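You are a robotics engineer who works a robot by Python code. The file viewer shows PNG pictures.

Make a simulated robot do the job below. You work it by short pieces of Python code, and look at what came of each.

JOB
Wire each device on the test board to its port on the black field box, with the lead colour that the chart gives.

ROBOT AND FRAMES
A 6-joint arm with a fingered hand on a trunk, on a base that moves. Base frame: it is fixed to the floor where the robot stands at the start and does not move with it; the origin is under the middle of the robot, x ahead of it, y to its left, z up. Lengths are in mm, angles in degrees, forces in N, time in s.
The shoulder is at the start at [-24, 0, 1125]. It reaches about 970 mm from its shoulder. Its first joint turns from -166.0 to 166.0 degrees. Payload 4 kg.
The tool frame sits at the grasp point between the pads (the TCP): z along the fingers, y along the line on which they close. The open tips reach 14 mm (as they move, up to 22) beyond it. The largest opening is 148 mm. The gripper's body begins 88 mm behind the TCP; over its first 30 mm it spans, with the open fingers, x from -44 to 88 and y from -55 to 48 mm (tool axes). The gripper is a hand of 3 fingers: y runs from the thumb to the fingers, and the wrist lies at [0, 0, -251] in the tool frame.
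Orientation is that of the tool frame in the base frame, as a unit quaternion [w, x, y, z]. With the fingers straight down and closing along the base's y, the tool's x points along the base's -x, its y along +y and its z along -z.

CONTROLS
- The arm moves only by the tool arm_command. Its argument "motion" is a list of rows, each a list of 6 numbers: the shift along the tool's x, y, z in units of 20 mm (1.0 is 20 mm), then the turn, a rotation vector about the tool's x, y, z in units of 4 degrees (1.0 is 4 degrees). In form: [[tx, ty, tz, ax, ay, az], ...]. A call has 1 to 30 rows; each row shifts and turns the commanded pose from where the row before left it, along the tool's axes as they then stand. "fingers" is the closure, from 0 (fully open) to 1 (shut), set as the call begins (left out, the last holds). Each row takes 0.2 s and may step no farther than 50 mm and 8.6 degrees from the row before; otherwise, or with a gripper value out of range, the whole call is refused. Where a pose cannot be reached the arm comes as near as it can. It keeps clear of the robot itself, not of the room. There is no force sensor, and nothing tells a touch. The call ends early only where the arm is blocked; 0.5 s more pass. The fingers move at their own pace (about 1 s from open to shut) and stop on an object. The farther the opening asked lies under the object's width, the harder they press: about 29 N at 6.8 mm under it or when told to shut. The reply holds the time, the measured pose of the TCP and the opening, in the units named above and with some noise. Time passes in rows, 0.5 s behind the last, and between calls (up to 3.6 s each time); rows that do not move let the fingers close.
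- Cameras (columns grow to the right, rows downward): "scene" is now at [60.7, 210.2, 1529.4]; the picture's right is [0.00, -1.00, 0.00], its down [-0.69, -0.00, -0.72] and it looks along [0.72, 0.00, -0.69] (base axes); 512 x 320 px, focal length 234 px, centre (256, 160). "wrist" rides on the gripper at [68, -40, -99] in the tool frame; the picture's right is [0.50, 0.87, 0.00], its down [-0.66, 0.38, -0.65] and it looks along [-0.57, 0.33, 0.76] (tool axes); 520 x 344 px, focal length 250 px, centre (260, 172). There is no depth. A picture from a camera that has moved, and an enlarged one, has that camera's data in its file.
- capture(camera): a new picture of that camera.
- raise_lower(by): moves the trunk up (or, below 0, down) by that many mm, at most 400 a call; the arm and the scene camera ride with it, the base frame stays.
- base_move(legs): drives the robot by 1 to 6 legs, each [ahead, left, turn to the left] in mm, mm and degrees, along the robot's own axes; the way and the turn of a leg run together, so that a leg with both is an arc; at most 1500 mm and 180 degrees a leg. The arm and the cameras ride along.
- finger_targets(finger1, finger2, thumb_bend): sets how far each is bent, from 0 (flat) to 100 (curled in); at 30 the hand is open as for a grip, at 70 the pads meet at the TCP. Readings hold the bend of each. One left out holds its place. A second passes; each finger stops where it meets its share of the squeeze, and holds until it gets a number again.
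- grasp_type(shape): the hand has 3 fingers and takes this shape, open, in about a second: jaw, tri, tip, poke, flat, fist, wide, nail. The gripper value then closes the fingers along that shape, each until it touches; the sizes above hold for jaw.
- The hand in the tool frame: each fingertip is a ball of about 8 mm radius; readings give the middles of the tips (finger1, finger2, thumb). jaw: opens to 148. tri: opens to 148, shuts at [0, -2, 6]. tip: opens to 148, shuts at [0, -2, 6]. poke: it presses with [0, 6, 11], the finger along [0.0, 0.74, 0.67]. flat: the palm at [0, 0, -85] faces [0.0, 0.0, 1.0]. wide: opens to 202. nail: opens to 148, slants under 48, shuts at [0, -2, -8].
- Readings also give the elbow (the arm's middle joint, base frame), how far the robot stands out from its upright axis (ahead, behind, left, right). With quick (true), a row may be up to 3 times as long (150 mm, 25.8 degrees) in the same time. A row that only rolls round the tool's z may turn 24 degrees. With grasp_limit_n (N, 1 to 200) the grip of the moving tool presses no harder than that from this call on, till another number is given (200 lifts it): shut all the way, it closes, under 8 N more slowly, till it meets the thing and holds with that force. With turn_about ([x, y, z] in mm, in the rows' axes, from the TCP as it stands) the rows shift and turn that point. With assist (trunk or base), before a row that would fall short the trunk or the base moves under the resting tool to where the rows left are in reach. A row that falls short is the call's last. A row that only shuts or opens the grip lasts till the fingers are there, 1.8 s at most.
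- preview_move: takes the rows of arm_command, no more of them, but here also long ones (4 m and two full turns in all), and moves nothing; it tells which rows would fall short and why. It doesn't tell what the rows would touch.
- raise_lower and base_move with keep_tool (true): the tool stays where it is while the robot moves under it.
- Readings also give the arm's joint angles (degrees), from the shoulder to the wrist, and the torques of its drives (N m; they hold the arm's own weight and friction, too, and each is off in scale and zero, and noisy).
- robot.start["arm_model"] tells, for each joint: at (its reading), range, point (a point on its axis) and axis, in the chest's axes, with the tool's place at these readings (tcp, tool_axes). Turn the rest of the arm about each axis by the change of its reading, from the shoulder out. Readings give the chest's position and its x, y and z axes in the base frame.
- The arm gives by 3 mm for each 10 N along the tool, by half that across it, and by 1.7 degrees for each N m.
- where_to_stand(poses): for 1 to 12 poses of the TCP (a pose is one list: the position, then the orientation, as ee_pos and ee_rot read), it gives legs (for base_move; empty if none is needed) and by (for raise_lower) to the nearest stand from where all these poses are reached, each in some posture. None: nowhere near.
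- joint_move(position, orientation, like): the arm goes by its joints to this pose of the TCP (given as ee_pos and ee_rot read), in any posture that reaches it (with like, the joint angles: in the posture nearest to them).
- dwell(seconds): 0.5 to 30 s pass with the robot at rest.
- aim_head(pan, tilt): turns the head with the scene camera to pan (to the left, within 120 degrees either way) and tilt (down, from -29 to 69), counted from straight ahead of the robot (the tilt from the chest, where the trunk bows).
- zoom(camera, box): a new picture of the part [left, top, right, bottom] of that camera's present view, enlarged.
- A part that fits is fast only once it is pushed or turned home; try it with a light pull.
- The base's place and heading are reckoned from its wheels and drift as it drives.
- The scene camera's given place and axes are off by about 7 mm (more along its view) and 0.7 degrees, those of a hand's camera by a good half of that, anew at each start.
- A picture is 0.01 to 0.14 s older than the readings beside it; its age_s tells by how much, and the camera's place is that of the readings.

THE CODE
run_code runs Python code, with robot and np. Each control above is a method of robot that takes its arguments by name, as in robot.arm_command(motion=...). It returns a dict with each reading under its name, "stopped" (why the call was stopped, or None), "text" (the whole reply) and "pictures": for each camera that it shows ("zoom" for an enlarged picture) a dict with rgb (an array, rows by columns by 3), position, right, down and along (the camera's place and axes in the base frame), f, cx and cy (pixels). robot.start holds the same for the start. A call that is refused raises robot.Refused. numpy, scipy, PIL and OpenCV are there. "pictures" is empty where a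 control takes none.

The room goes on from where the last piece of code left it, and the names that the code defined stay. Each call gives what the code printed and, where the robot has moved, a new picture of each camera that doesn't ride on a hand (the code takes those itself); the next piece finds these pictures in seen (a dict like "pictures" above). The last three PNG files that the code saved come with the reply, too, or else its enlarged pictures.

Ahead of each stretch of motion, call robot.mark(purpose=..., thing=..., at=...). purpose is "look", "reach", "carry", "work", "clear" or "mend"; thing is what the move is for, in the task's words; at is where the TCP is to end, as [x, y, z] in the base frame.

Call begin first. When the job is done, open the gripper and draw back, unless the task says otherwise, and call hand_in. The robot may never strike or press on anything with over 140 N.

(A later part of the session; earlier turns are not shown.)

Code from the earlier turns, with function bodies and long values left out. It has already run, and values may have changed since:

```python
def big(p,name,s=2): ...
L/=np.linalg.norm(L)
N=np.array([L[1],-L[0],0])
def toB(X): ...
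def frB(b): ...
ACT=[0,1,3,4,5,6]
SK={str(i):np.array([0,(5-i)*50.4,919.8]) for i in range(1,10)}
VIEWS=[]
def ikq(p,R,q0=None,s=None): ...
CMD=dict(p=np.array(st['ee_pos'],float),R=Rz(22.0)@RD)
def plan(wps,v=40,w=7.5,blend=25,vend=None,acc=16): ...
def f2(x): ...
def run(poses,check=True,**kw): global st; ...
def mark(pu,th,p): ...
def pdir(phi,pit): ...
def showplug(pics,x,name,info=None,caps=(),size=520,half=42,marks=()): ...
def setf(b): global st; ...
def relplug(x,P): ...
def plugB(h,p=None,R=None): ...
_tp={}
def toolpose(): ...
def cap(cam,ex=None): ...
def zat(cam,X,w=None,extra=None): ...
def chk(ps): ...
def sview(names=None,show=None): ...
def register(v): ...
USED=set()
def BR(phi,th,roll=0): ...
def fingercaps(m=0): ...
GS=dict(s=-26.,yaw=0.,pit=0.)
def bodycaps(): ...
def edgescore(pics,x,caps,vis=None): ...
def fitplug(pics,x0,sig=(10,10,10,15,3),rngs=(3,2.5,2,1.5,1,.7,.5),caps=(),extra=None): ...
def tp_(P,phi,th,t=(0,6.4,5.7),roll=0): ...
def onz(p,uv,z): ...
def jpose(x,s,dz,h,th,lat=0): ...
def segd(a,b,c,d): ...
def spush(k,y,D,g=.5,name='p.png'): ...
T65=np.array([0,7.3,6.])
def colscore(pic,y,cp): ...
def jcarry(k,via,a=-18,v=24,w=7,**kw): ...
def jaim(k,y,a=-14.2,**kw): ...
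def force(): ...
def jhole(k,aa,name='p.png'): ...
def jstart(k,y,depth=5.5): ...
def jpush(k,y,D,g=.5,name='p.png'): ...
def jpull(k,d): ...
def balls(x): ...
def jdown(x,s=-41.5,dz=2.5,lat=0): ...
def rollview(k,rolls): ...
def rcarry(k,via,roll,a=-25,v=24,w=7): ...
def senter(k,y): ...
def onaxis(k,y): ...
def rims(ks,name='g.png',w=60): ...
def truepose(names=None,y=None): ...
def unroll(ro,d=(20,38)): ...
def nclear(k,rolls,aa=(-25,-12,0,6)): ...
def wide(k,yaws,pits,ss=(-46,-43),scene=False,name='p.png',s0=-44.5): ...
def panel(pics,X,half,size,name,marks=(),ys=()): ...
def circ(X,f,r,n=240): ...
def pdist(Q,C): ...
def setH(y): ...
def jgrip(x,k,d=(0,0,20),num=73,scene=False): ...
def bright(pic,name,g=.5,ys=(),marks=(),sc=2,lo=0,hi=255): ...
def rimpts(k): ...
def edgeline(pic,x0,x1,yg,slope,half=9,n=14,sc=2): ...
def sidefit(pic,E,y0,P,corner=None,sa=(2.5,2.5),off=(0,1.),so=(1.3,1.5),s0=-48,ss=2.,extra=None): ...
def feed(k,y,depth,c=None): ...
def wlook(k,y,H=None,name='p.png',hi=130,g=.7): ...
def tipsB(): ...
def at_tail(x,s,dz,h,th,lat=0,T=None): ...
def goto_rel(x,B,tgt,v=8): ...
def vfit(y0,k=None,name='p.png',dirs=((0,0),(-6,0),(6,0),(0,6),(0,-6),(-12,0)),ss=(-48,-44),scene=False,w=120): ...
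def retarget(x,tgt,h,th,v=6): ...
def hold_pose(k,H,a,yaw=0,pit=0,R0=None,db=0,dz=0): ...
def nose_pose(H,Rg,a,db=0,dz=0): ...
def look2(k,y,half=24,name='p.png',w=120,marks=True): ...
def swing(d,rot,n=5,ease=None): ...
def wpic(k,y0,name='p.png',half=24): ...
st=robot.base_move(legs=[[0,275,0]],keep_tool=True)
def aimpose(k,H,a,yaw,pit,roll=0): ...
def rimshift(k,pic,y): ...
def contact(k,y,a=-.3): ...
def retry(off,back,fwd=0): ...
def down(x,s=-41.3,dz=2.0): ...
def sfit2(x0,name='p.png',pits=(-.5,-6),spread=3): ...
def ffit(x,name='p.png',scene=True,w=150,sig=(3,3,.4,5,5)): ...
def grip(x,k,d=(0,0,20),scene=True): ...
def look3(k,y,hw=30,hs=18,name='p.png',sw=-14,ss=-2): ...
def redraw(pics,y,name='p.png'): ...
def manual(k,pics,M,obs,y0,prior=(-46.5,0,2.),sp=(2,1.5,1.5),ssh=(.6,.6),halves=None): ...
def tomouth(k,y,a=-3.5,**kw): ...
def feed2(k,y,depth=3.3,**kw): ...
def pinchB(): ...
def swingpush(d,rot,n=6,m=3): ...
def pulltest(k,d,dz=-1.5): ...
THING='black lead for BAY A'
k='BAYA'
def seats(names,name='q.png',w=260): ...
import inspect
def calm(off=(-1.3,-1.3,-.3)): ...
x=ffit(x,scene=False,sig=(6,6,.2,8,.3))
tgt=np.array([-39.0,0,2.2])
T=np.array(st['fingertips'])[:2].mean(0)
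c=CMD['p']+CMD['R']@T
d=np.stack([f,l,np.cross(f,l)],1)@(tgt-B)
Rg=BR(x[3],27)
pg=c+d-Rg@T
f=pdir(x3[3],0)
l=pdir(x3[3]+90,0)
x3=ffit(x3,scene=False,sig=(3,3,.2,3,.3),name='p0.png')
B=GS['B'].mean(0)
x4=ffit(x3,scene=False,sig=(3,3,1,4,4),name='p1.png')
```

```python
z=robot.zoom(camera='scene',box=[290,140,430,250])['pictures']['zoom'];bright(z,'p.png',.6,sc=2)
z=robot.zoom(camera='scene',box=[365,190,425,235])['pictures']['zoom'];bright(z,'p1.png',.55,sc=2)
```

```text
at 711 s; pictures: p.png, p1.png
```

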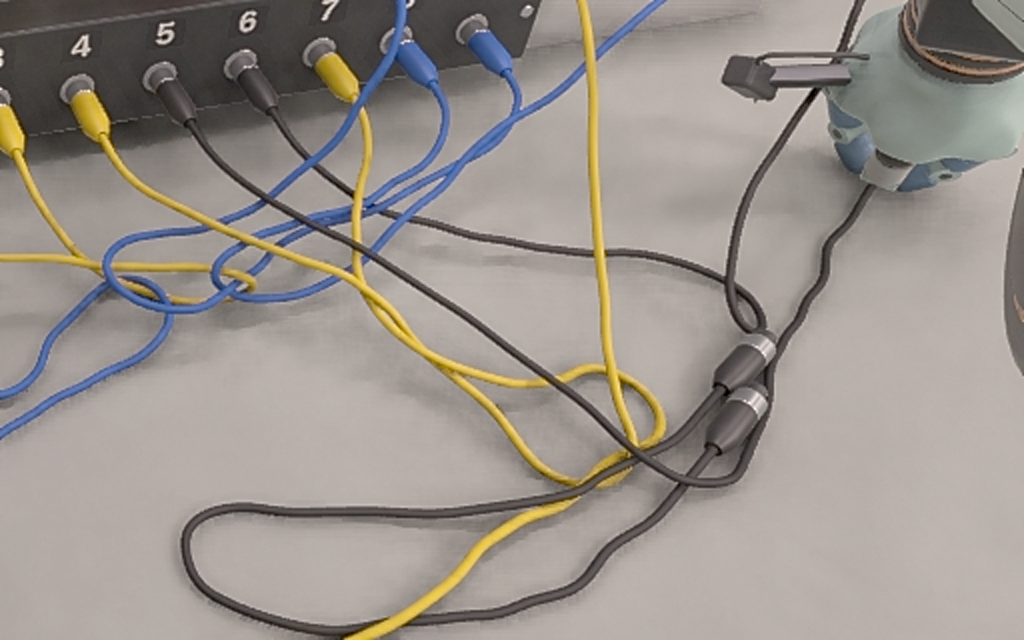

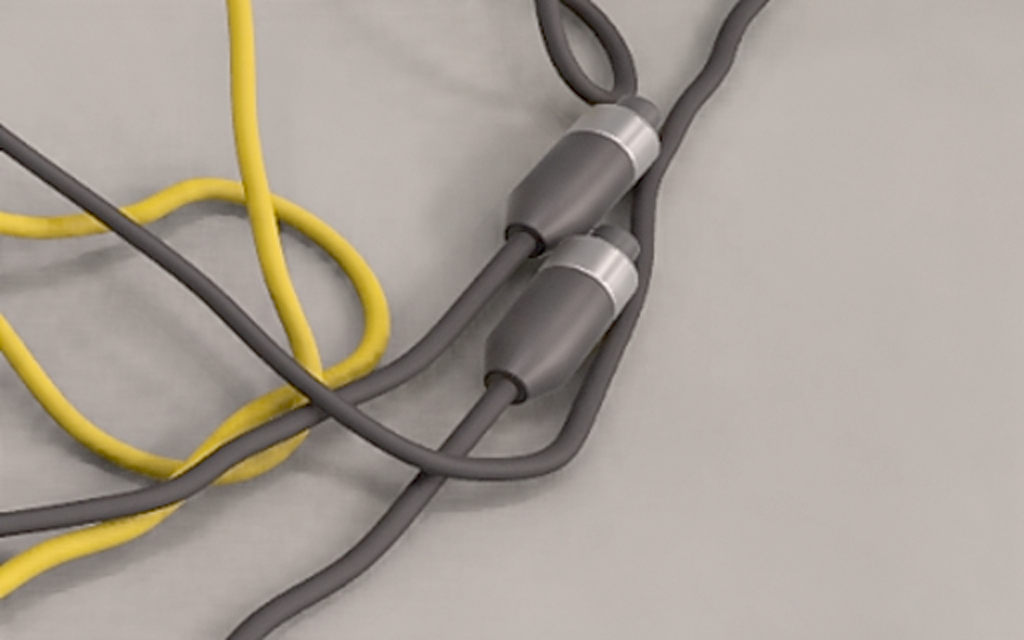

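```python
mark('carry',THING,frB(SK[k]+[-62,0,0]));p,R=toolpose();xx=np.r_[x4[:4],-1.];H=((frB(xx[:3])-p)@R,pdir(*xx[3:5])@R)
run(plan([(CMD['p']-3*N+4*L+[0,0,30],CMD['R'])],v=9));p,R=toolpose();print(st['fingertips'],st['bend'])
bright(cap('wrist'),'w.png',.6)
y=vfit(plugB(H,p,R),dirs=((0,0),(0,-7),(7,0),(-7,0),(-10,-8)),ss=(-46,),scene=False)
```

```text
t 712.4 rows 4 at [-139.6, -405.97, 891.2] err [-1.49, -1.69, 0.74] [0.01, -0.01, -0.21] q [42, 44, 56, 1, 46, 15]
[[10.3, 2.5, 3.0], [-8.9, 2.5, 2.4], [0.0, 27.7, -39.0]] [70.0, 71.0, 100.0]
[] sc [346, 304, 299, 253] inl 16/20 sd [0.44, 2.65, 1.55, 1.64, 2.54] balls [[-44.5, 6.3, 5.5], [-43.1, -12.8, 5.9]] in hand: yaw -4.8 tilt 20.0 | ang [-60.1, 7.0] [-111.31, -445.74, 890.68] [[10.3, 2.5, 3.0], [-8.9, 2.5, 2.4]] [70.0, 71.0, 100.0]
at 712 s; pictures: scene, w.png, p.png
```

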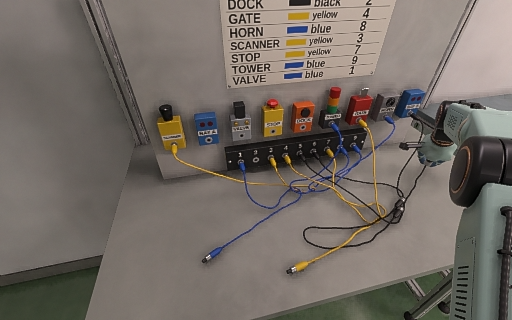

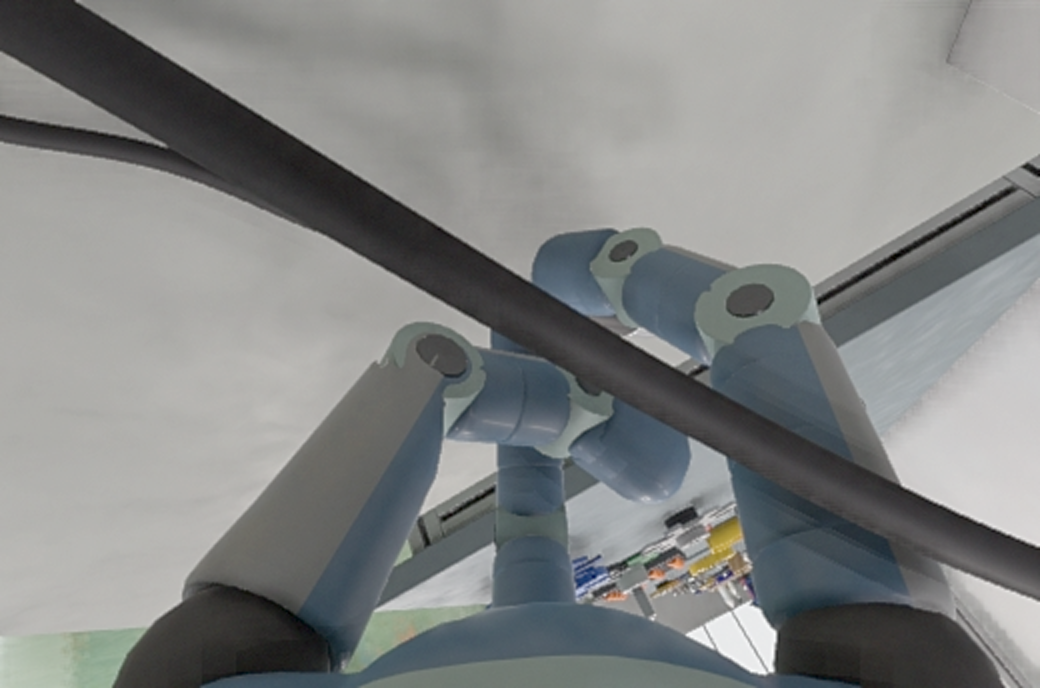

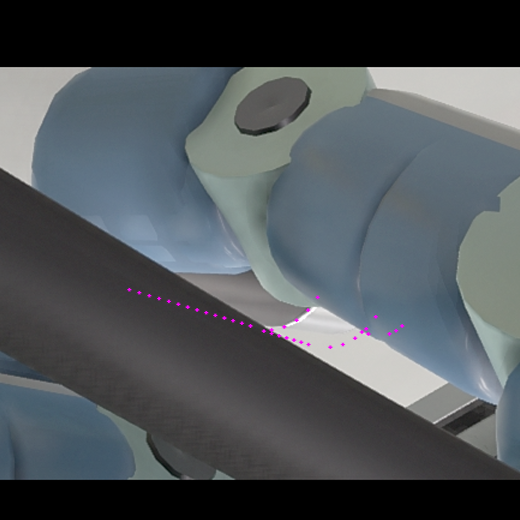

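```python
TJ=np.array(st['fingertips'])[:2].mean(0)
Hn=(TJ+45.8*np.array([0,np.cos(np.radians(27)),np.sin(np.radians(27))])-2.5*np.array([0,np.sin(np.radians(27)),-np.cos(np.radians(27))]),np.array([0,np.cos(np.radians(27)),np.sin(np.radians(27))]))
print(H,Hn)
def hpose(k,H,a,tilt,roll,yaw=0,dz=0,db=0):
    """hand at tilt/roll/yaw, the plug's nose at depth a on the socket's axis"""
    R=BR(yaw,tilt,roll);return frB(SK[k]+[a,db,dz])-R@(H[0]+11*H[1]),R
def viewtab(k,H,tilts,rolls,a=-6):
    p,R=toolpose();CAPS=[((c[0]-p)@R,(c[1]-p)@R,c[2]) for c in fingercaps(-1)+bodycaps()];C0=cap('scene')['position']
    for t in tilts:
        for ro in rolls:
            pg,Rg=hpose(k,H,a,t,ro);out=[];q,e=ikq(pg,Rg,st['joint angles'])
            for s in (11,0,-11,-25):
                X=pg+Rg@(H[0]+s*H[1]);ee=X+(C0-X)/np.linalg.norm(C0-X)*260;out.append(round(min(segd(X,ee,pg+Rg@c[0],pg+Rg@c[1])-c[2] for c in CAPS)))
            fr=max(max(toB(pg+Rg@c[0])[0],toB(pg+Rg@c[1])[0])+c[2] for c in CAPS)
            print(t,ro,out,q[ACT].round().astype(int).tolist(),round(e,1),'front',round(fr))
viewtab(k,Hn,(18,22,27),(-30,-22,-15,15,22,30))
```

```text
(array([-0.8, 41.9, 25.8]), array([-0. ,  0.9,  0.5])) (array([ 0.7, 42.2, 25.7]), array([0. , 0.9, 0.5]))
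18 -30 [-1, -2, -3, -4] [-32, 37, 47, -41, 86, 29] 0.0 front -39
18 -22 [3, 1, 0, -2] [-29, 33, 51, -34, 81, 29] 0.0 front -39
18 -15 [0, 0, -1, -2] [-27, 30, 55, -27, 76, 28] 0.0 front -39
18 15 [1, 0, -1, -1] [-14, 21, 69, 8, 58, 12] 0.0 front -39
18 22 [3, 2, 0, -2] [-10, 20, 72, 19, 56, 6] 0.0 front -39
18 30 [-1, -2, -2, -3] [-7, 20, 75, 31, 54, -2] 0.0 front -39
22 -30 [1, 0, -1, -3] [-32, 33, 56, -43, 79, 33] 0.0 front -43
22 -22 [4, 3, 2, -1] [-30, 30, 59, -36, 74, 33] 0.0 front -43
22 -15 [-1, -1, -2, -3] [-27, 27, 62, -30, 69, 31] 0.0 front -43
22 15 [0, -1, -1, -2] [-14, 19, 75, 7, 50, 13] 0.0 front -43
22 22 [4, 4, 2, -1] [-11, 18, 77, 18, 48, 6] 0.0 front -43
22 30 [1, 1, 0, -2] [-8, 18, 80, 32, 47, -4] 0.0 front -43
27 -30 [4, 3, 1, -1] [-32, 29, 65, -47, 72, 38] 0.0 front -48
27 -22 [0, 2, 1, 0] [-30, 26, 68, -41, 66, 37] 0.0 front -48
27 -15 [-9, -6, -2, -3] [-28, 23, 71, -34, 61, 36] 0.0 front -48
27 15 [-10, -6, -3, -3] [-15, 16, 81, 5, 41, 15] 0.0 front -48
27 22 [-1, 1, 2, 1] [-12, 15, 84, 18, 39, 6] 0.0 front -48
27 30 [1, 4, 2, -1] [-9, 15, 86, 34, 39, -6] 0.0 front -48
at 712 s; pictures: none, as the robot has not moved
```

```python
p1,R1=hpose(k,Hn,-15,22,-22);mark('carry',THING,p1)
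via=[((-170,-410,965),-52,27,0),((-235,-365,1050),-38,27,0),((-275,-80,1065),-15,27,0),((-215,250,1035),0,24,-16)]
ps=plan([tp_(P,ph,th,TJ,ro) for P,ph,th,ro in via]+[(p1-25*N+[0,0,4],R1),(p1,R1)],v=30,w=6,blend=40);chk(ps);print(len(ps))
run(ps);print(st['fingertips'],st['bend']);big(cap('wrist'),'w.png')
p,R=toolpose();y=vfit(plugB(Hn,p,R),k,scene=True)
```

```text
q min [-31, -16, 56, -37, 44, -27, 0] max [51, 42, 114, 21, 73, 43, 0]
34
t 720.2 rows 34 at [-74.97, 301.12, 1015.2] err [0.16, -1.16, -1.13] [0.03, -0.07, -0.18] q [-30, 28, 62, -37, 73, 34]
[[6.1, 0.8, 1.1], [-4.9, 4.0, 1.5], [0.5, 28.0, -38.5]] [72.0, 72.0, 100.0]
['2:65', 0.01] sc [231, 149, 132, 87] inl 40/40 sd [0.78, 0.34, 0.26, 1.44, 0.75] balls [[-45.2, 4.1, -4.2], [-40.8, -4.9, 1.4]] in hand: yaw -7.9 tilt 34.5 | ang [-12.3, -8.3] ring [-29.77, -7.15, 2.96] nose [-19.14, -9.48, 1.36] [[6.1, 0.8, 1.1], [-4.9, 4.0, 1.5]] [72.0, 72.0, 100.0]
at 720 s; pictures: scene, w.png, p.png
```

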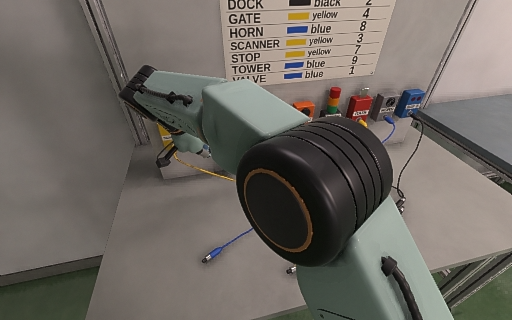

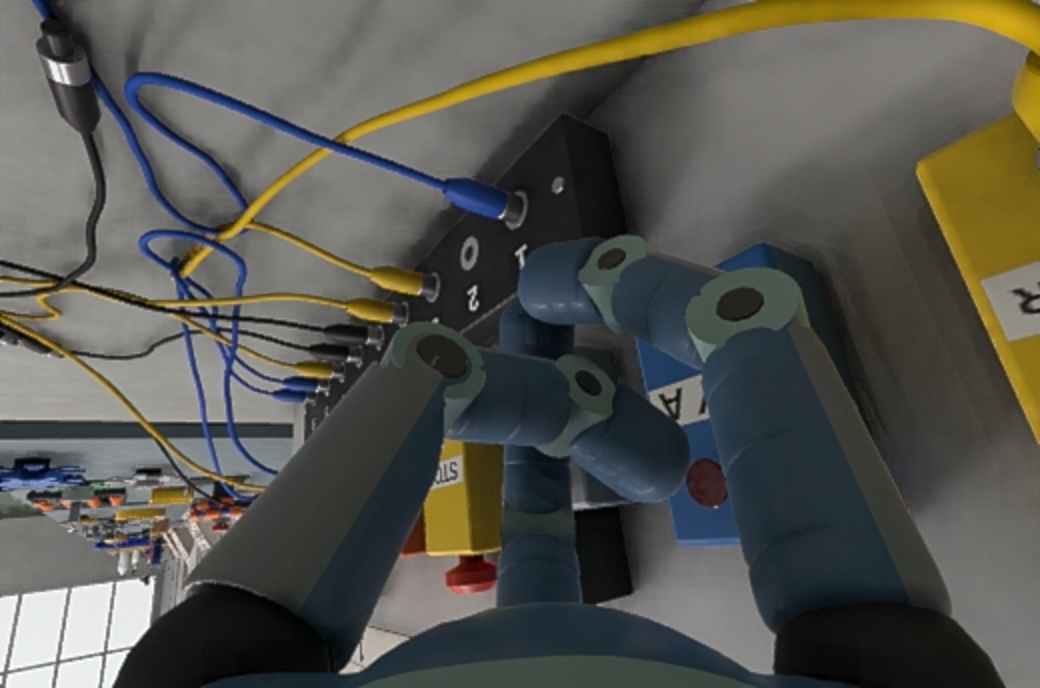

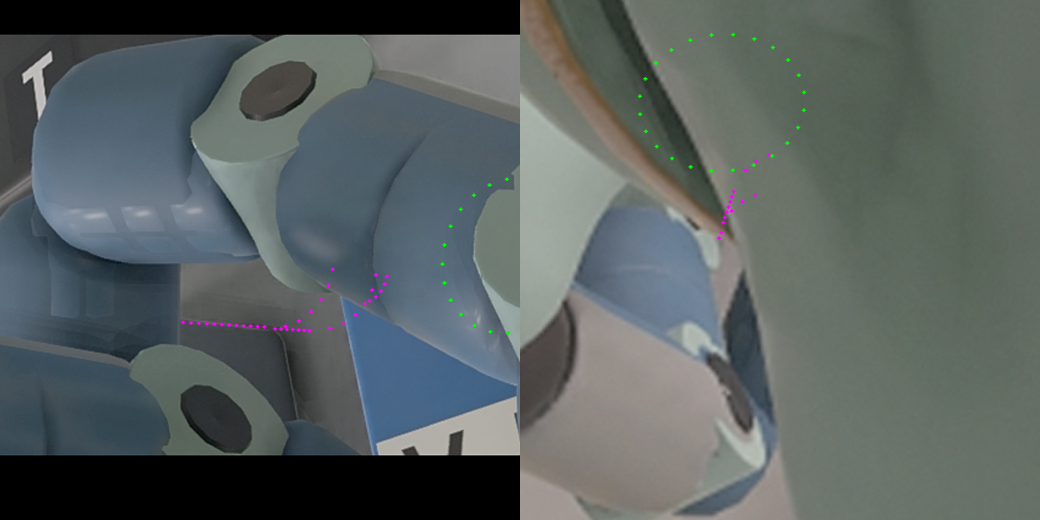

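```python
p,R,ex,ks=truepose();w=cap('wrist',ex)
print(ks,onz(w,(60/2,45/2),857.3),onz(w,(88/2,130/2),857.3))
z=robot.zoom(camera='wrist',box=[0,0,200,200])['pictures']['zoom'];bright(z,'p.png',.6,sc=2)
```

```text
['2:65', 0.01] [-199.3  166.2  857.3] [-193.   114.9  857.3]
at 720 s; pictures: p.png
```

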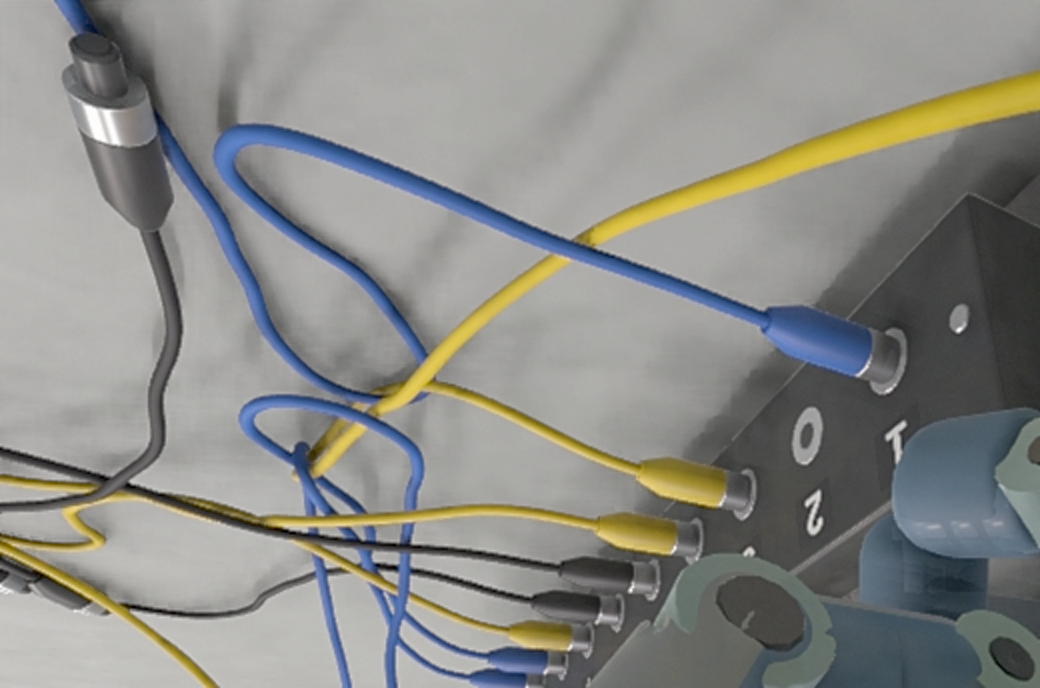

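```python
x=np.array([-199,160,857.3,97,-.5])
pg,Rg=jpose(x,-39,2.6,x[3],27);mark('mend',THING,pg)
ps=plan([tp_((-150,250,1015),20,25,T65,-10),(pg+[0,0,85],Rg)],v=30,w=8,blend=30);chk(ps);print(len(ps))
run(ps);setf([66,66,None])
big(cap('wrist'),'w.png')
z=robot.zoom(camera='scene',box=[190,120,440,280])['pictures']['zoom'];bright(z,'p.png',.6,sc=2)
```

```text
q min [-29, 1, 68, -36, 39, -121, 0] max [13, 25, 103, 31, 75, 33, 0]
15
t 723.7 rows 15 at [-192.0, 111.23, 945.4] err [0.77, -1.57, -0.77] [-0.06, -0.05, -0.39] q [14, 18, 88, 29, 75, -121]
bend [66.0, 66.0, 100.0] tips [[12.7, 8.2, 5.7], [-12.4, 8.0, 5.6], [0.3, 28.1, -39.9]]
at 725 s; pictures: scene, w.png, p.png
```

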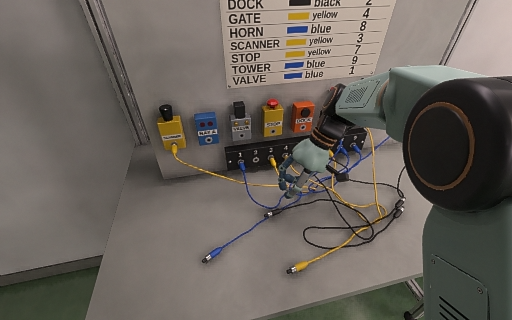

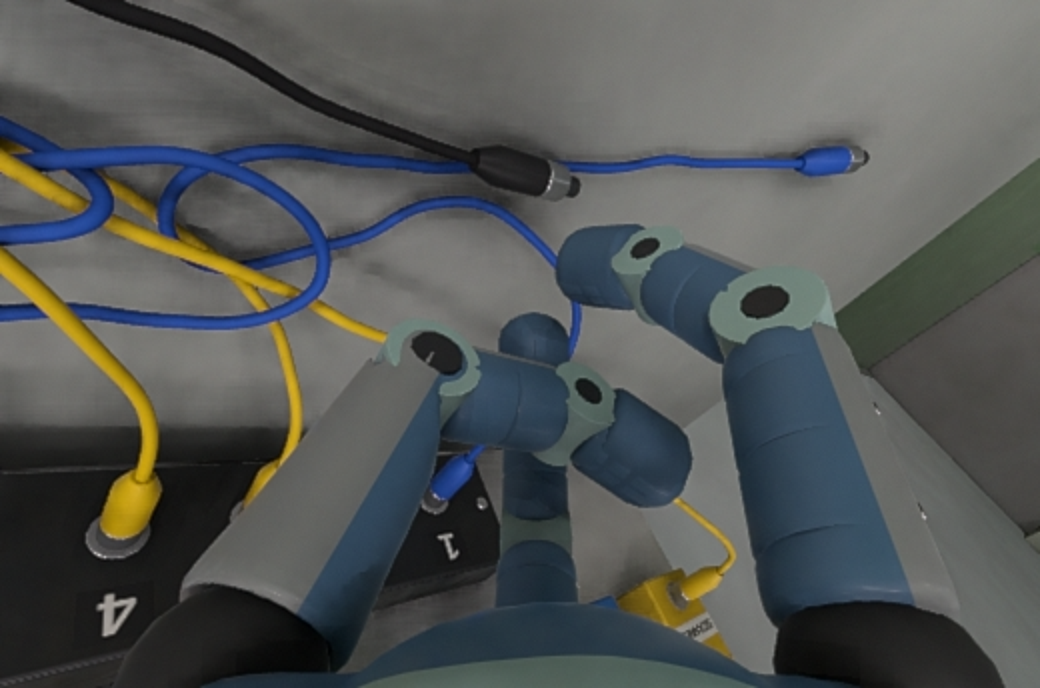

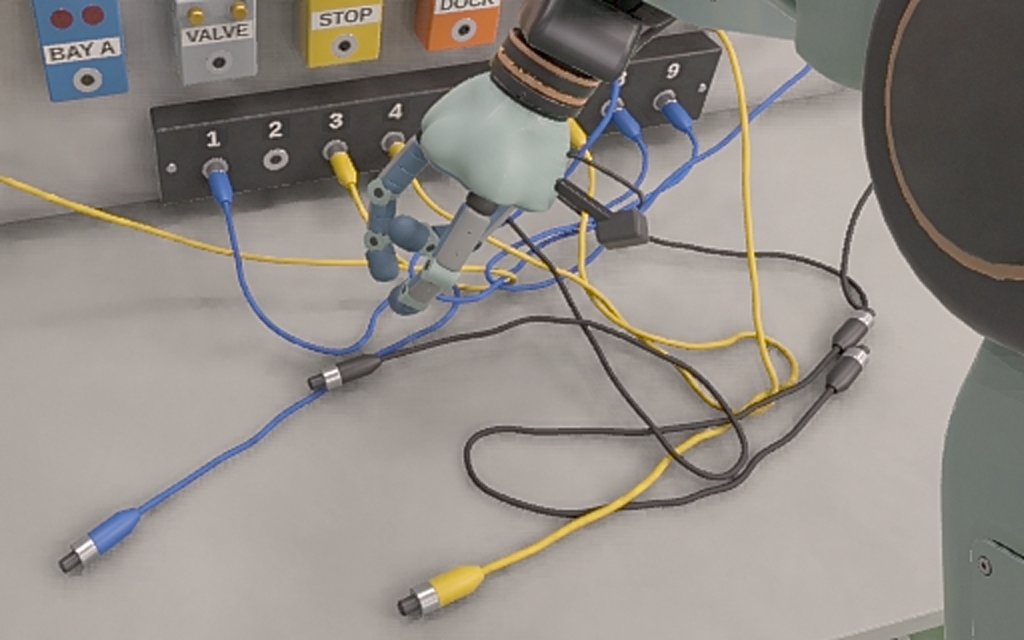

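```python
x=ffit(np.array([-199,160,859,97,-.5]),scene=True,sig=(8,8,3,12,8),w=110);x=ffit(x,scene=True,sig=(8,8,3,12,8),w=110)
p,R,ex,ks=truepose();X=frB(x[:3])-35*pdir(*x[3:5])
a=zat('wrist',X,110,ex);bright(a,'p1.png',.6)
s=zat('scene',X,56);bright(s,'p2.png',.6)
```

```text
[] [-199.6, 158.37, 860.45, 99.26, 2.2] inl 106/113 balls [[-34.5, 12.5, 85.8], [-35.9, -12.5, 85.9]] hand-cmd [0.97, -1.42, -0.65]
[] [-199.51, 158.39, 860.57, 100.17, 2.13] inl 109/120 balls [[-34.4, 13.2, 85.7], [-36.2, -11.8, 85.7]] hand-cmd [0.97, -1.42, -0.65]
at 725 s; pictures: p.png, p1.png, p2.png
```

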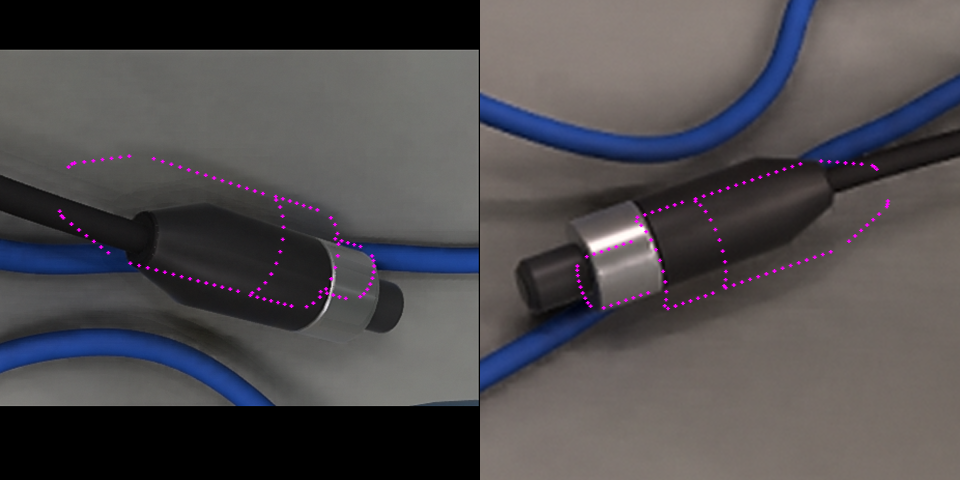

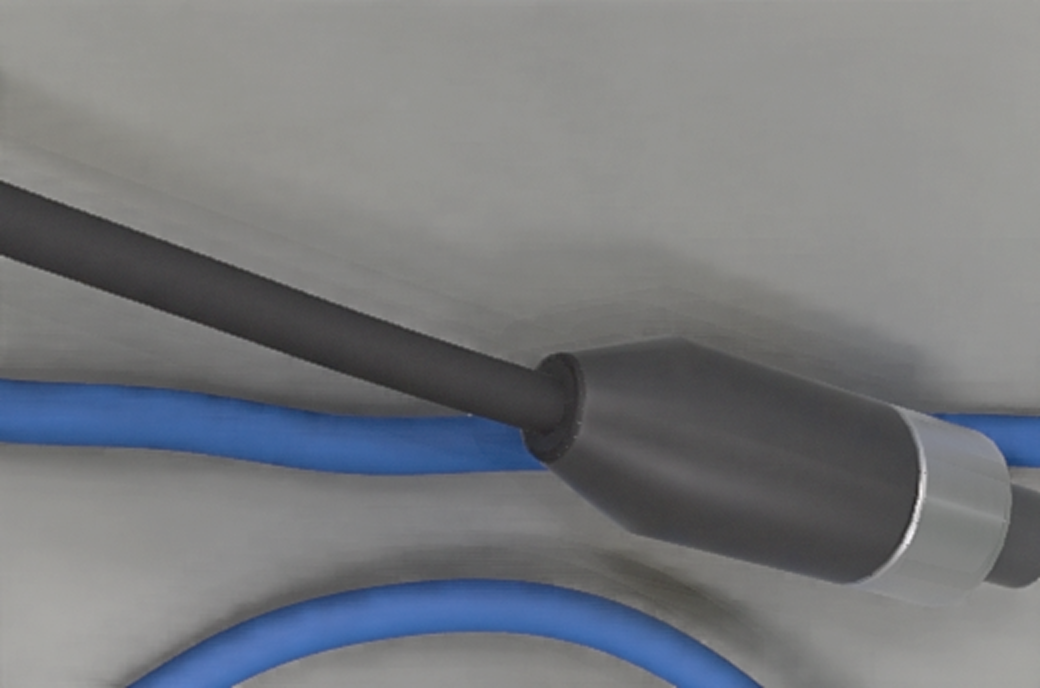

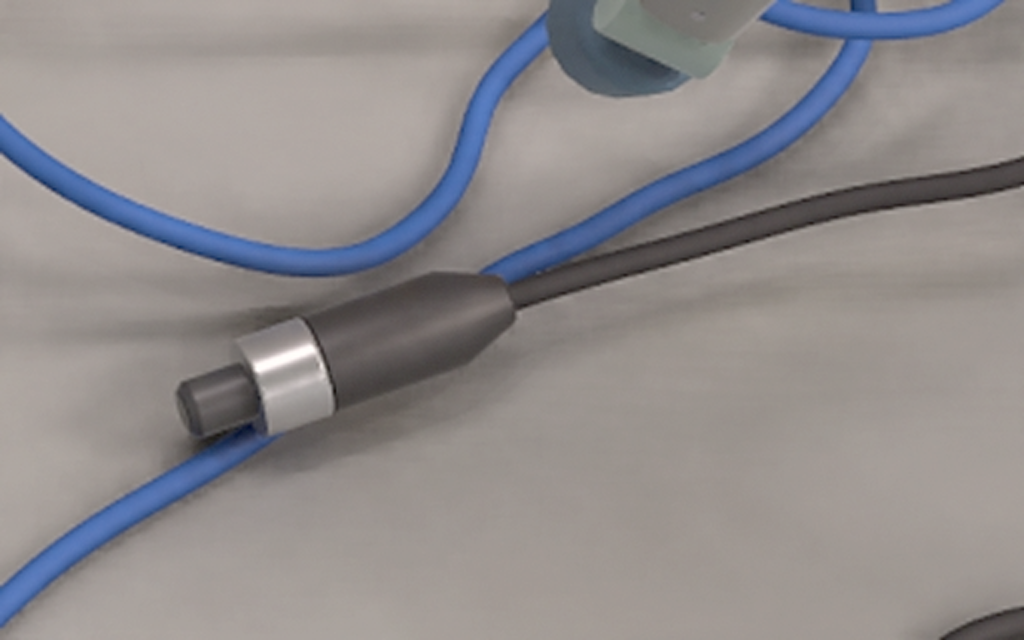

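```python
x=ffit(np.r_[x[:3]+[1,11,1],100,0],scene=True,sig=(8,8,3,12,8),w=110);x=ffit(x,scene=True,sig=(8,8,3,12,8),w=110)
for uv in [(0,412),(200,425),(370,445),(500,442),(1030,440)]:
    P=onz(a,(uv[0]/2,uv[1]/2),852.3);print(P,relplug(x,frB(P)).round(1))
for uv in [(470,603),(300,635),(650,635)]:
    P=onz(a,(uv[0]/2,uv[1]/2),854);print(P,relplug(x,frB(P)).round(1))
```

```text
[] [-197.69, 168.74, 860.86, 97.76, -3.02] inl 127/147 balls [[-52.4, 14.8, 81.4], [-53.2, -10.3, 81.4]] hand-cmd [0.97, -1.42, -0.65]
[] [-197.69, 168.76, 860.86, 97.75, -2.88] inl 130/145 balls [[-52.3, 14.8, 81.5], [-53.0, -10.3, 81.5]] hand-cmd [0.97, -1.42, -0.65]
[-168.7   93.5  852.3] [-78.  -18.6 -12.5]
[-173.9  107.9  852.3] [-63.  -15.4 -11.7]
[-178.   121.6  852.3] [-48.9 -13.2 -11. ]
[-182.8  131.9  852.3] [-38.1  -9.8 -10.5]
[-204.2  180.3  852.3] [12.7  4.9 -7.9]
[-169.  137.  854.] [-35.  -24.2  -8.6]
[-160.4  124.3  854. ] [-48.7 -30.9  -9.3]
[-172.5  155.4  854. ] [-16.2 -23.1  -7.7]
at 725 s; pictures: p.png
```

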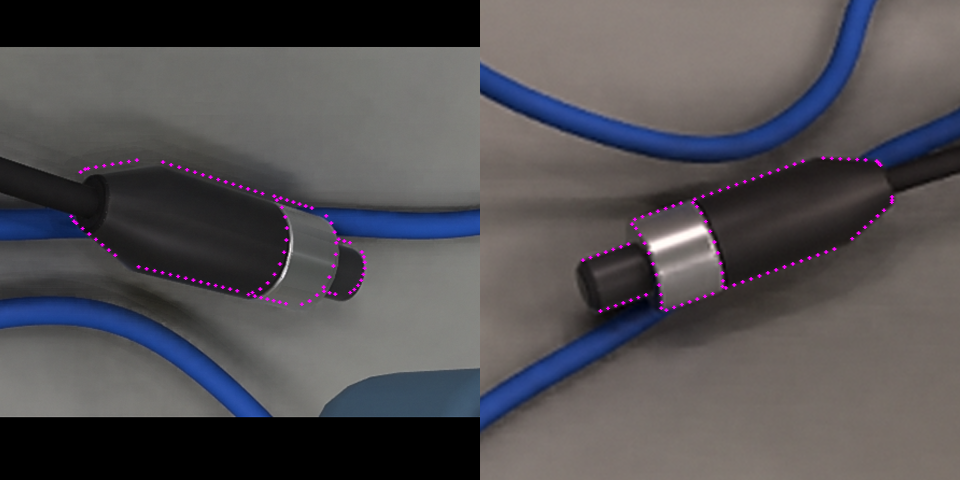

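```python
def jpose2(x,s,dz,th=27,roll=0,lat=0,T=None):
    f=pdir(*x[3:5]);l=pdir(x[3]+90,0);P=frB(x[:3])+s*f+lat*l+dz*np.cross(f,l);Rg=BR(x[3],th,roll)
    return P-Rg@(np.array(st['fingertips'])[:2].mean(0) if T is None else T),Rg
pg,Rg=jpose2(x,-39,0.3,27,-10)
ps=plan([(pg+[0,0,15],Rg)],v=18,w=5);chk(ps);run(ps)
x=ffit(x,scene=True,sig=(4,4,3,5,5));print(st['fingertips'])
```

```text
q min [13, 18, 90, 30, 57, -136, 0] max [13, 18, 100, 38, 72, -123, 0]
t 726.4 rows 5 at [-192.62, 118.26, 879.0] err [-1.45, -2.44, -0.27] [-0.03, 0.25, -0.3] q [14, 18, 100, 38, 58, -136]
[] [-199.25, 169.33, 862.77, 98.16, -1.78] inl 106/106 balls [[-42.0, 12.9, 11.7], [-42.7, -11.8, 15.9]] hand-cmd [-1.45, -2.44, -0.27]
[[12.7, 8.2, 5.7], [-12.4, 8.0, 5.6], [0.8, 28.4, -37.6]]
at 726 s; pictures: scene, p.png
```

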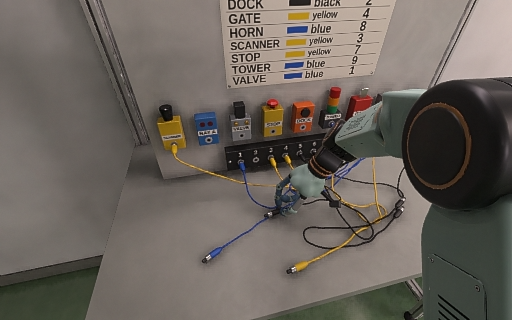

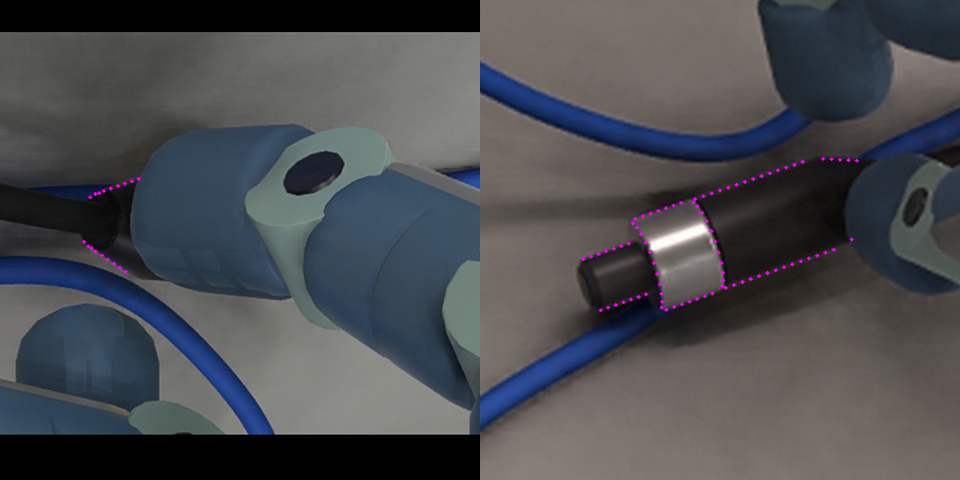

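```python
GS['tq']=np.array(st['joint torques'])
goto_rel(x,GS['B'].mean(0),(-39.3,0,0.3),v=6)
print(force(),st['fingertips'],st['bend'])
x3=ffit(x,scene=True,sig=(3,3,2,4,4))
```

```text
t 727.3 rows 3 at [-192.47, 121.87, 864.0] err [-1.38, -1.85, -1.05] [0.09, 0.19, -0.2] q [13, 20, 101, 39, 56, -137]
[ 0.  -0.7  1.3] [[12.7, 8.2, 5.7], [-12.4, 8.0, 5.6], [0.8, 28.4, -37.6]] [66.0, 66.0, 100.0]
[] [-197.94, 168.29, 860.29, 103.29, 5.85] inl 110/115 balls [[-35.6, 16.6, 4.7], [-37.8, -7.9, 9.3]] hand-cmd [-1.38, -1.85, -1.05]
at 727 s; pictures: scene, p.png
```

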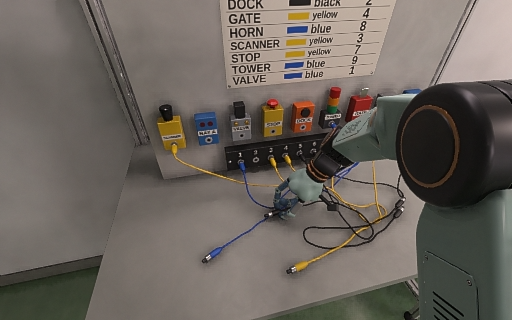

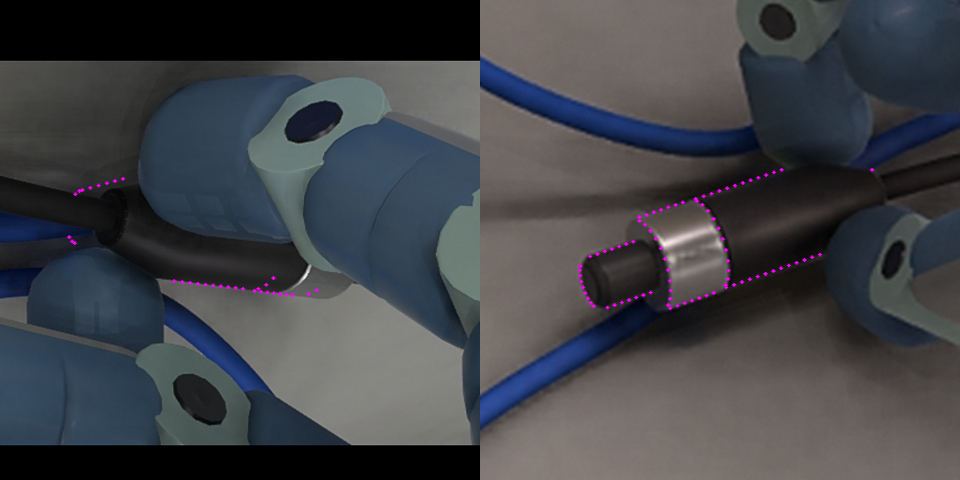

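```python
def mfit(x,starts,name='p.png',scene=True,w=150,sig=(5,5,4,8,8),k=None):
    p,R,ex,ks=truepose();X=frB(x[:3])-20*pdir(*x[3:5]);pics=[zat('wrist',X,w,ex)];cp=fingercaps(-.8)+bodycaps()
    if scene:
        n=len(VIEWS);exs=None
        if sview([q for q in SK if q not in USED]): exs,_=register(VIEWS[-1])
        del VIEWS[n:];pics.append(zat('scene',X,60,exs))
    C=[]
    for s in starts:
        y,inf=fitplug(pics,np.array(s,float),sig=sig,caps=cp,rngs=(2.5,1.5,1,.6));C.append((edgescore(pics,y,cp)[0],y,inf))
    C.sort(key=lambda c:-c[0]);y=C[0][1];br=[dict(q,rgb=(255*(np.asarray(q['rgb'])/255.)**.65).astype(np.uint8)) for q in pics];showplug(br,y,name,caps=cp,size=520,half=40)
    GS['B']=relplug(y,p+np.array(st['fingertips'])[:2]@R.T)
    print(ks,f2(y),[round(c[0]) for c in C[:5]],'balls',GS['B'].round(1).tolist(),'hand-cmd',f2(toB(p)-toB(CMD['p'])));return y
e=toB(cap('scene')['position'])-x3[:3];e/=np.linalg.norm(e)
x3=mfit(x3,[np.r_[x3[:3]+e*d+[0,u,0],h,pt] for d in (0,3,6) for u in (0,2) for h,pt in ((100,3),(102,7))])
```

```text
[] [-198.06, 168.4, 860.43, 103.93, 6.55] [2954, 2952, 2948, 2948, 2948] balls [[-35.5, 17.0, 5.0], [-38.0, -7.6, 9.6]] hand-cmd [-1.38, -1.85, -1.05]
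at 727 s; pictures: p.png
```

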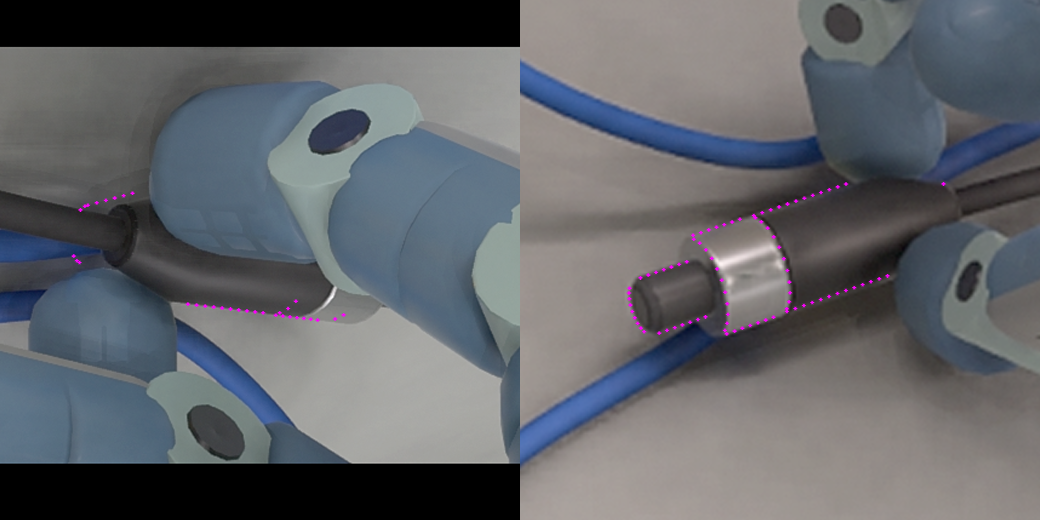

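```python
pics,M=look3(k,x3,hw=32,hs=34,sw=-22,ss=-18)
```

```text
[] ring [-198.01, -131.6, -147.56] [103.9   6.5] nose [-200.64, -121.0, -146.31]
at 727 s; pictures: p.png
```

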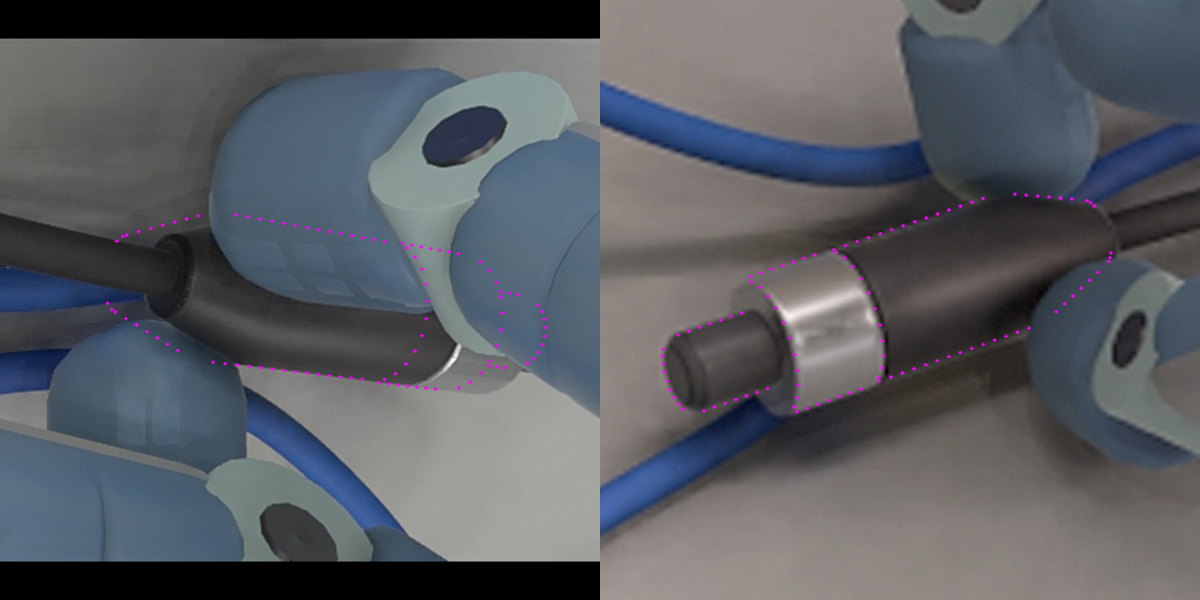

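```python
src=inspect.getsource(manual).replace("                elif key=='corner':","                elif key=='tail': r.append((pr(X-44*f)-Q[0])/px/.35)\n                elif key=='corner':")
import linecache
def define(src,name):
    fn='<def-%s-%d>'%(name,len(linecache.cache));linecache.cache[fn]=(len(src),None,src.splitlines(True),fn);exec(compile(src,fn,'exec'),globals())
define(src,'manual')
obs=[dict(side=[(260,368),(350,379),(410,385)],rear=[(458,345),(445,365),(425,381)],tail=[(170,276)]),
     dict(side=[(290,232),(350,211),(320,367),(400,339)],rear=[(240,253),(272,295),(285,345),(284,378)],front=[(160,283),(185,320),(198,370),(195,410)],tail=[(503,228)])]
x5=manual(k,pics,M,obs,x3,prior=(-39,0,2),sp=(10,10,10),ssh=(1.2,.6))
p,R,ex,ks=truepose();print(f2(x5),relplug(x5,p+np.array(st['fingertips'])[:2]@R.T).round(1))
```

```text
[] ring [-199.79, -131.1, -145.62] ang [102.4   5. ] nose [-202.15, -120.4, -144.66] shift [ 1.3 -0.5  0.3 -0.4] rms 0.74 sd [0.8 0.6 1.  0.5 0.6] P [-38.1   2.1   4.5]
in hand yaw 4.0 tilt 21.3
[-199.84, 168.9, 862.37, 102.43, 5.03] [[-37.1  14.4   2.3]
 [-39.  -10.2   6.8]]
at 727 s; pictures: none, as the robot has not moved
```

```python
setf([63,63,None]);print(force())
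pics,M=look3(k,x5,hw=32,hs=34,sw=-22,ss=-18)
```

```text
bend [63.0, 63.0, 100.0] tips [[17.6, 9.9, 6.6], [-18.3, 9.6, 6.3], [0.8, 28.4, -37.6]] 
[-0.5 -0.6  1.5]
[] ring [-199.79, -131.1, -145.62] [102.4   5. ] nose [-202.15, -120.4, -144.66]
at 728 s; pictures: scene, p.png
```

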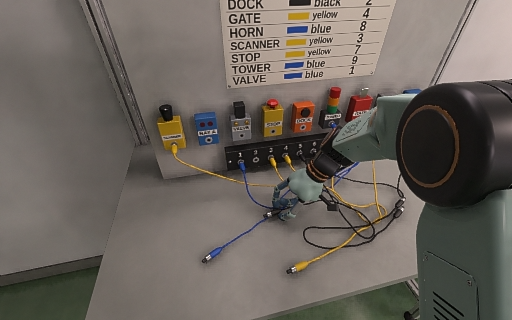

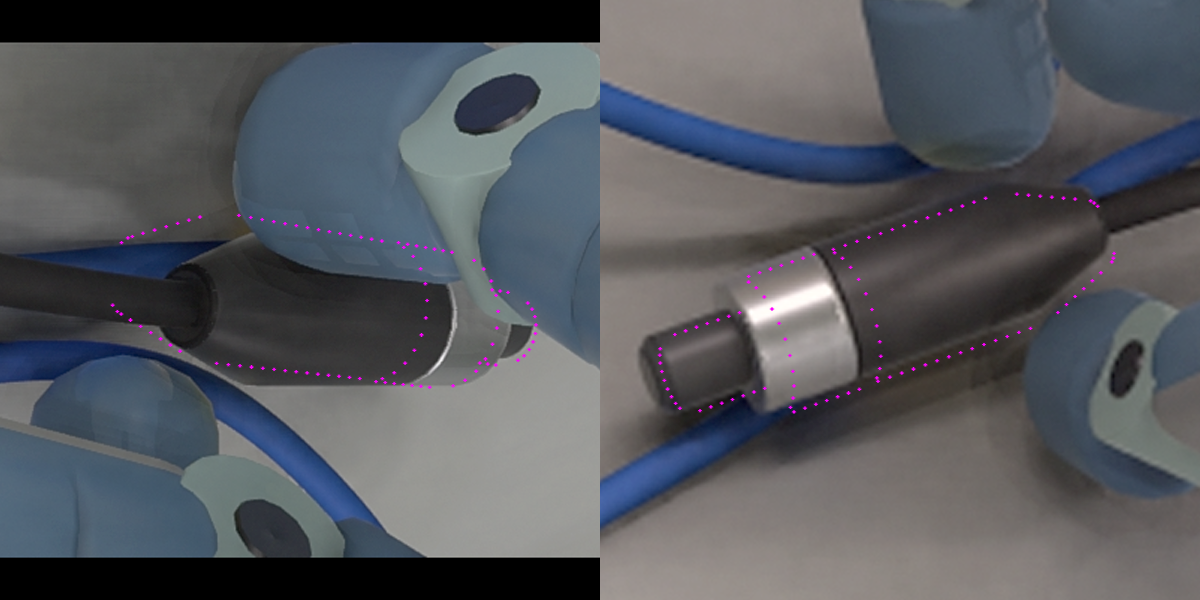

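```python
obs=[dict(side=[(270,384),(340,385),(400,385)],rear=[(452,300),(455,325),(445,360),(425,381)],tail=[(190,305)]),
     dict(side=[(260,231),(330,207),(300,366),(400,329)],rear=[(215,250),(243,290),(258,340),(258,375)],front=[(135,287),(155,325),(166,375),(163,410)],tail=[(494,218)])]
x6=manual(k,pics,M,obs,x5,prior=(-39,0,2),sp=(10,10,10),ssh=(1.2,.6))
p,R,ex,ks=truepose();print(f2(x6),relplug(x6,p+np.array(st['fingertips'])[:2]@R.T).round(1),relplug(x6,p+np.array([[12.7,8.1,5.7],[-12.5,8.0,5.7]])@R.T).round(1))
x7=mfit(x6,[x6,x6+[0,0,1,0,-2],x6+[-1,1,1,0,0]])
```

```text
[] ring [-198.53, -128.87, -146.27] ang [97.7 -2.2] nose [-200.0, -117.98, -146.69] shift [ 1.4 -0.4  0.5 -0.1] rms 0.87 sd [0.8 0.6 1.  0.5 0.5] P [-38.6  -0.    0.6]
in hand yaw 0.6 tilt 29.2
[-198.57, 171.14, 861.73, 97.72, -2.22] [[-38.2  17.7  -2.5]
 [-39.  -17.7   3.7]] [[-40.3  12.8  -1.8]
 [-40.6 -12.    2.5]]
[] [-198.77, 171.23, 861.66, 98.59, -2.2] [3352, 3349, 3340] balls [[-38.0, 18.1, -2.4], [-39.4, -17.3, 3.8]] hand-cmd [-1.39, -1.82, -0.86]
at 728 s; pictures: p.png
```

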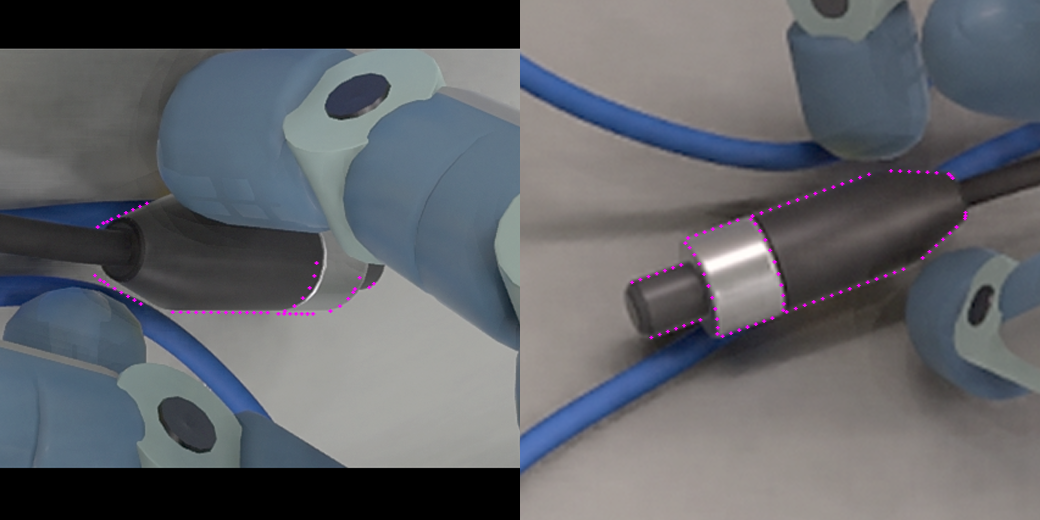

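```python
f=pdir(x6[3],0);run([(CMD['p']+1.5*f+[0,0,-.6],CMD['R'])]);print(force())
setf([100,100,None]);print(force())
x4=mfit(x7,[x7,np.r_[x7[:3]-[0,3,0],x7[3:]],np.r_[x7[:3]-[0,3,0],x7[3],2],np.r_[x7[:3]-[0,3,0],x7[3],-5]])
```

```text
t 729.0 rows 1 at [-191.66, 123.37, 863.3] err [-0.85, -1.47, -1.89] [-0.06, 0.3, -0.28] q [13, 20, 101, 39, 56, -137]
[-0.3 -0.4  0.9]
bend [73.0, 86.0, 100.0] tips [[4.2, 1.4, 1.2], [12.4, -7.8, -19.3], [-0.2, 28.6, -41.7]] 
[-0.5 -0.7  1.7]
[] [-195.47, 167.89, 857.94, 88.36, -20.63] [2049, 1841, 1419, 1196] balls [[-41.9, -0.4, -11.5], [-64.0, 7.1, -6.5]] hand-cmd [-0.78, -1.28, -2.24]
at 732 s; pictures: scene, p.png
```

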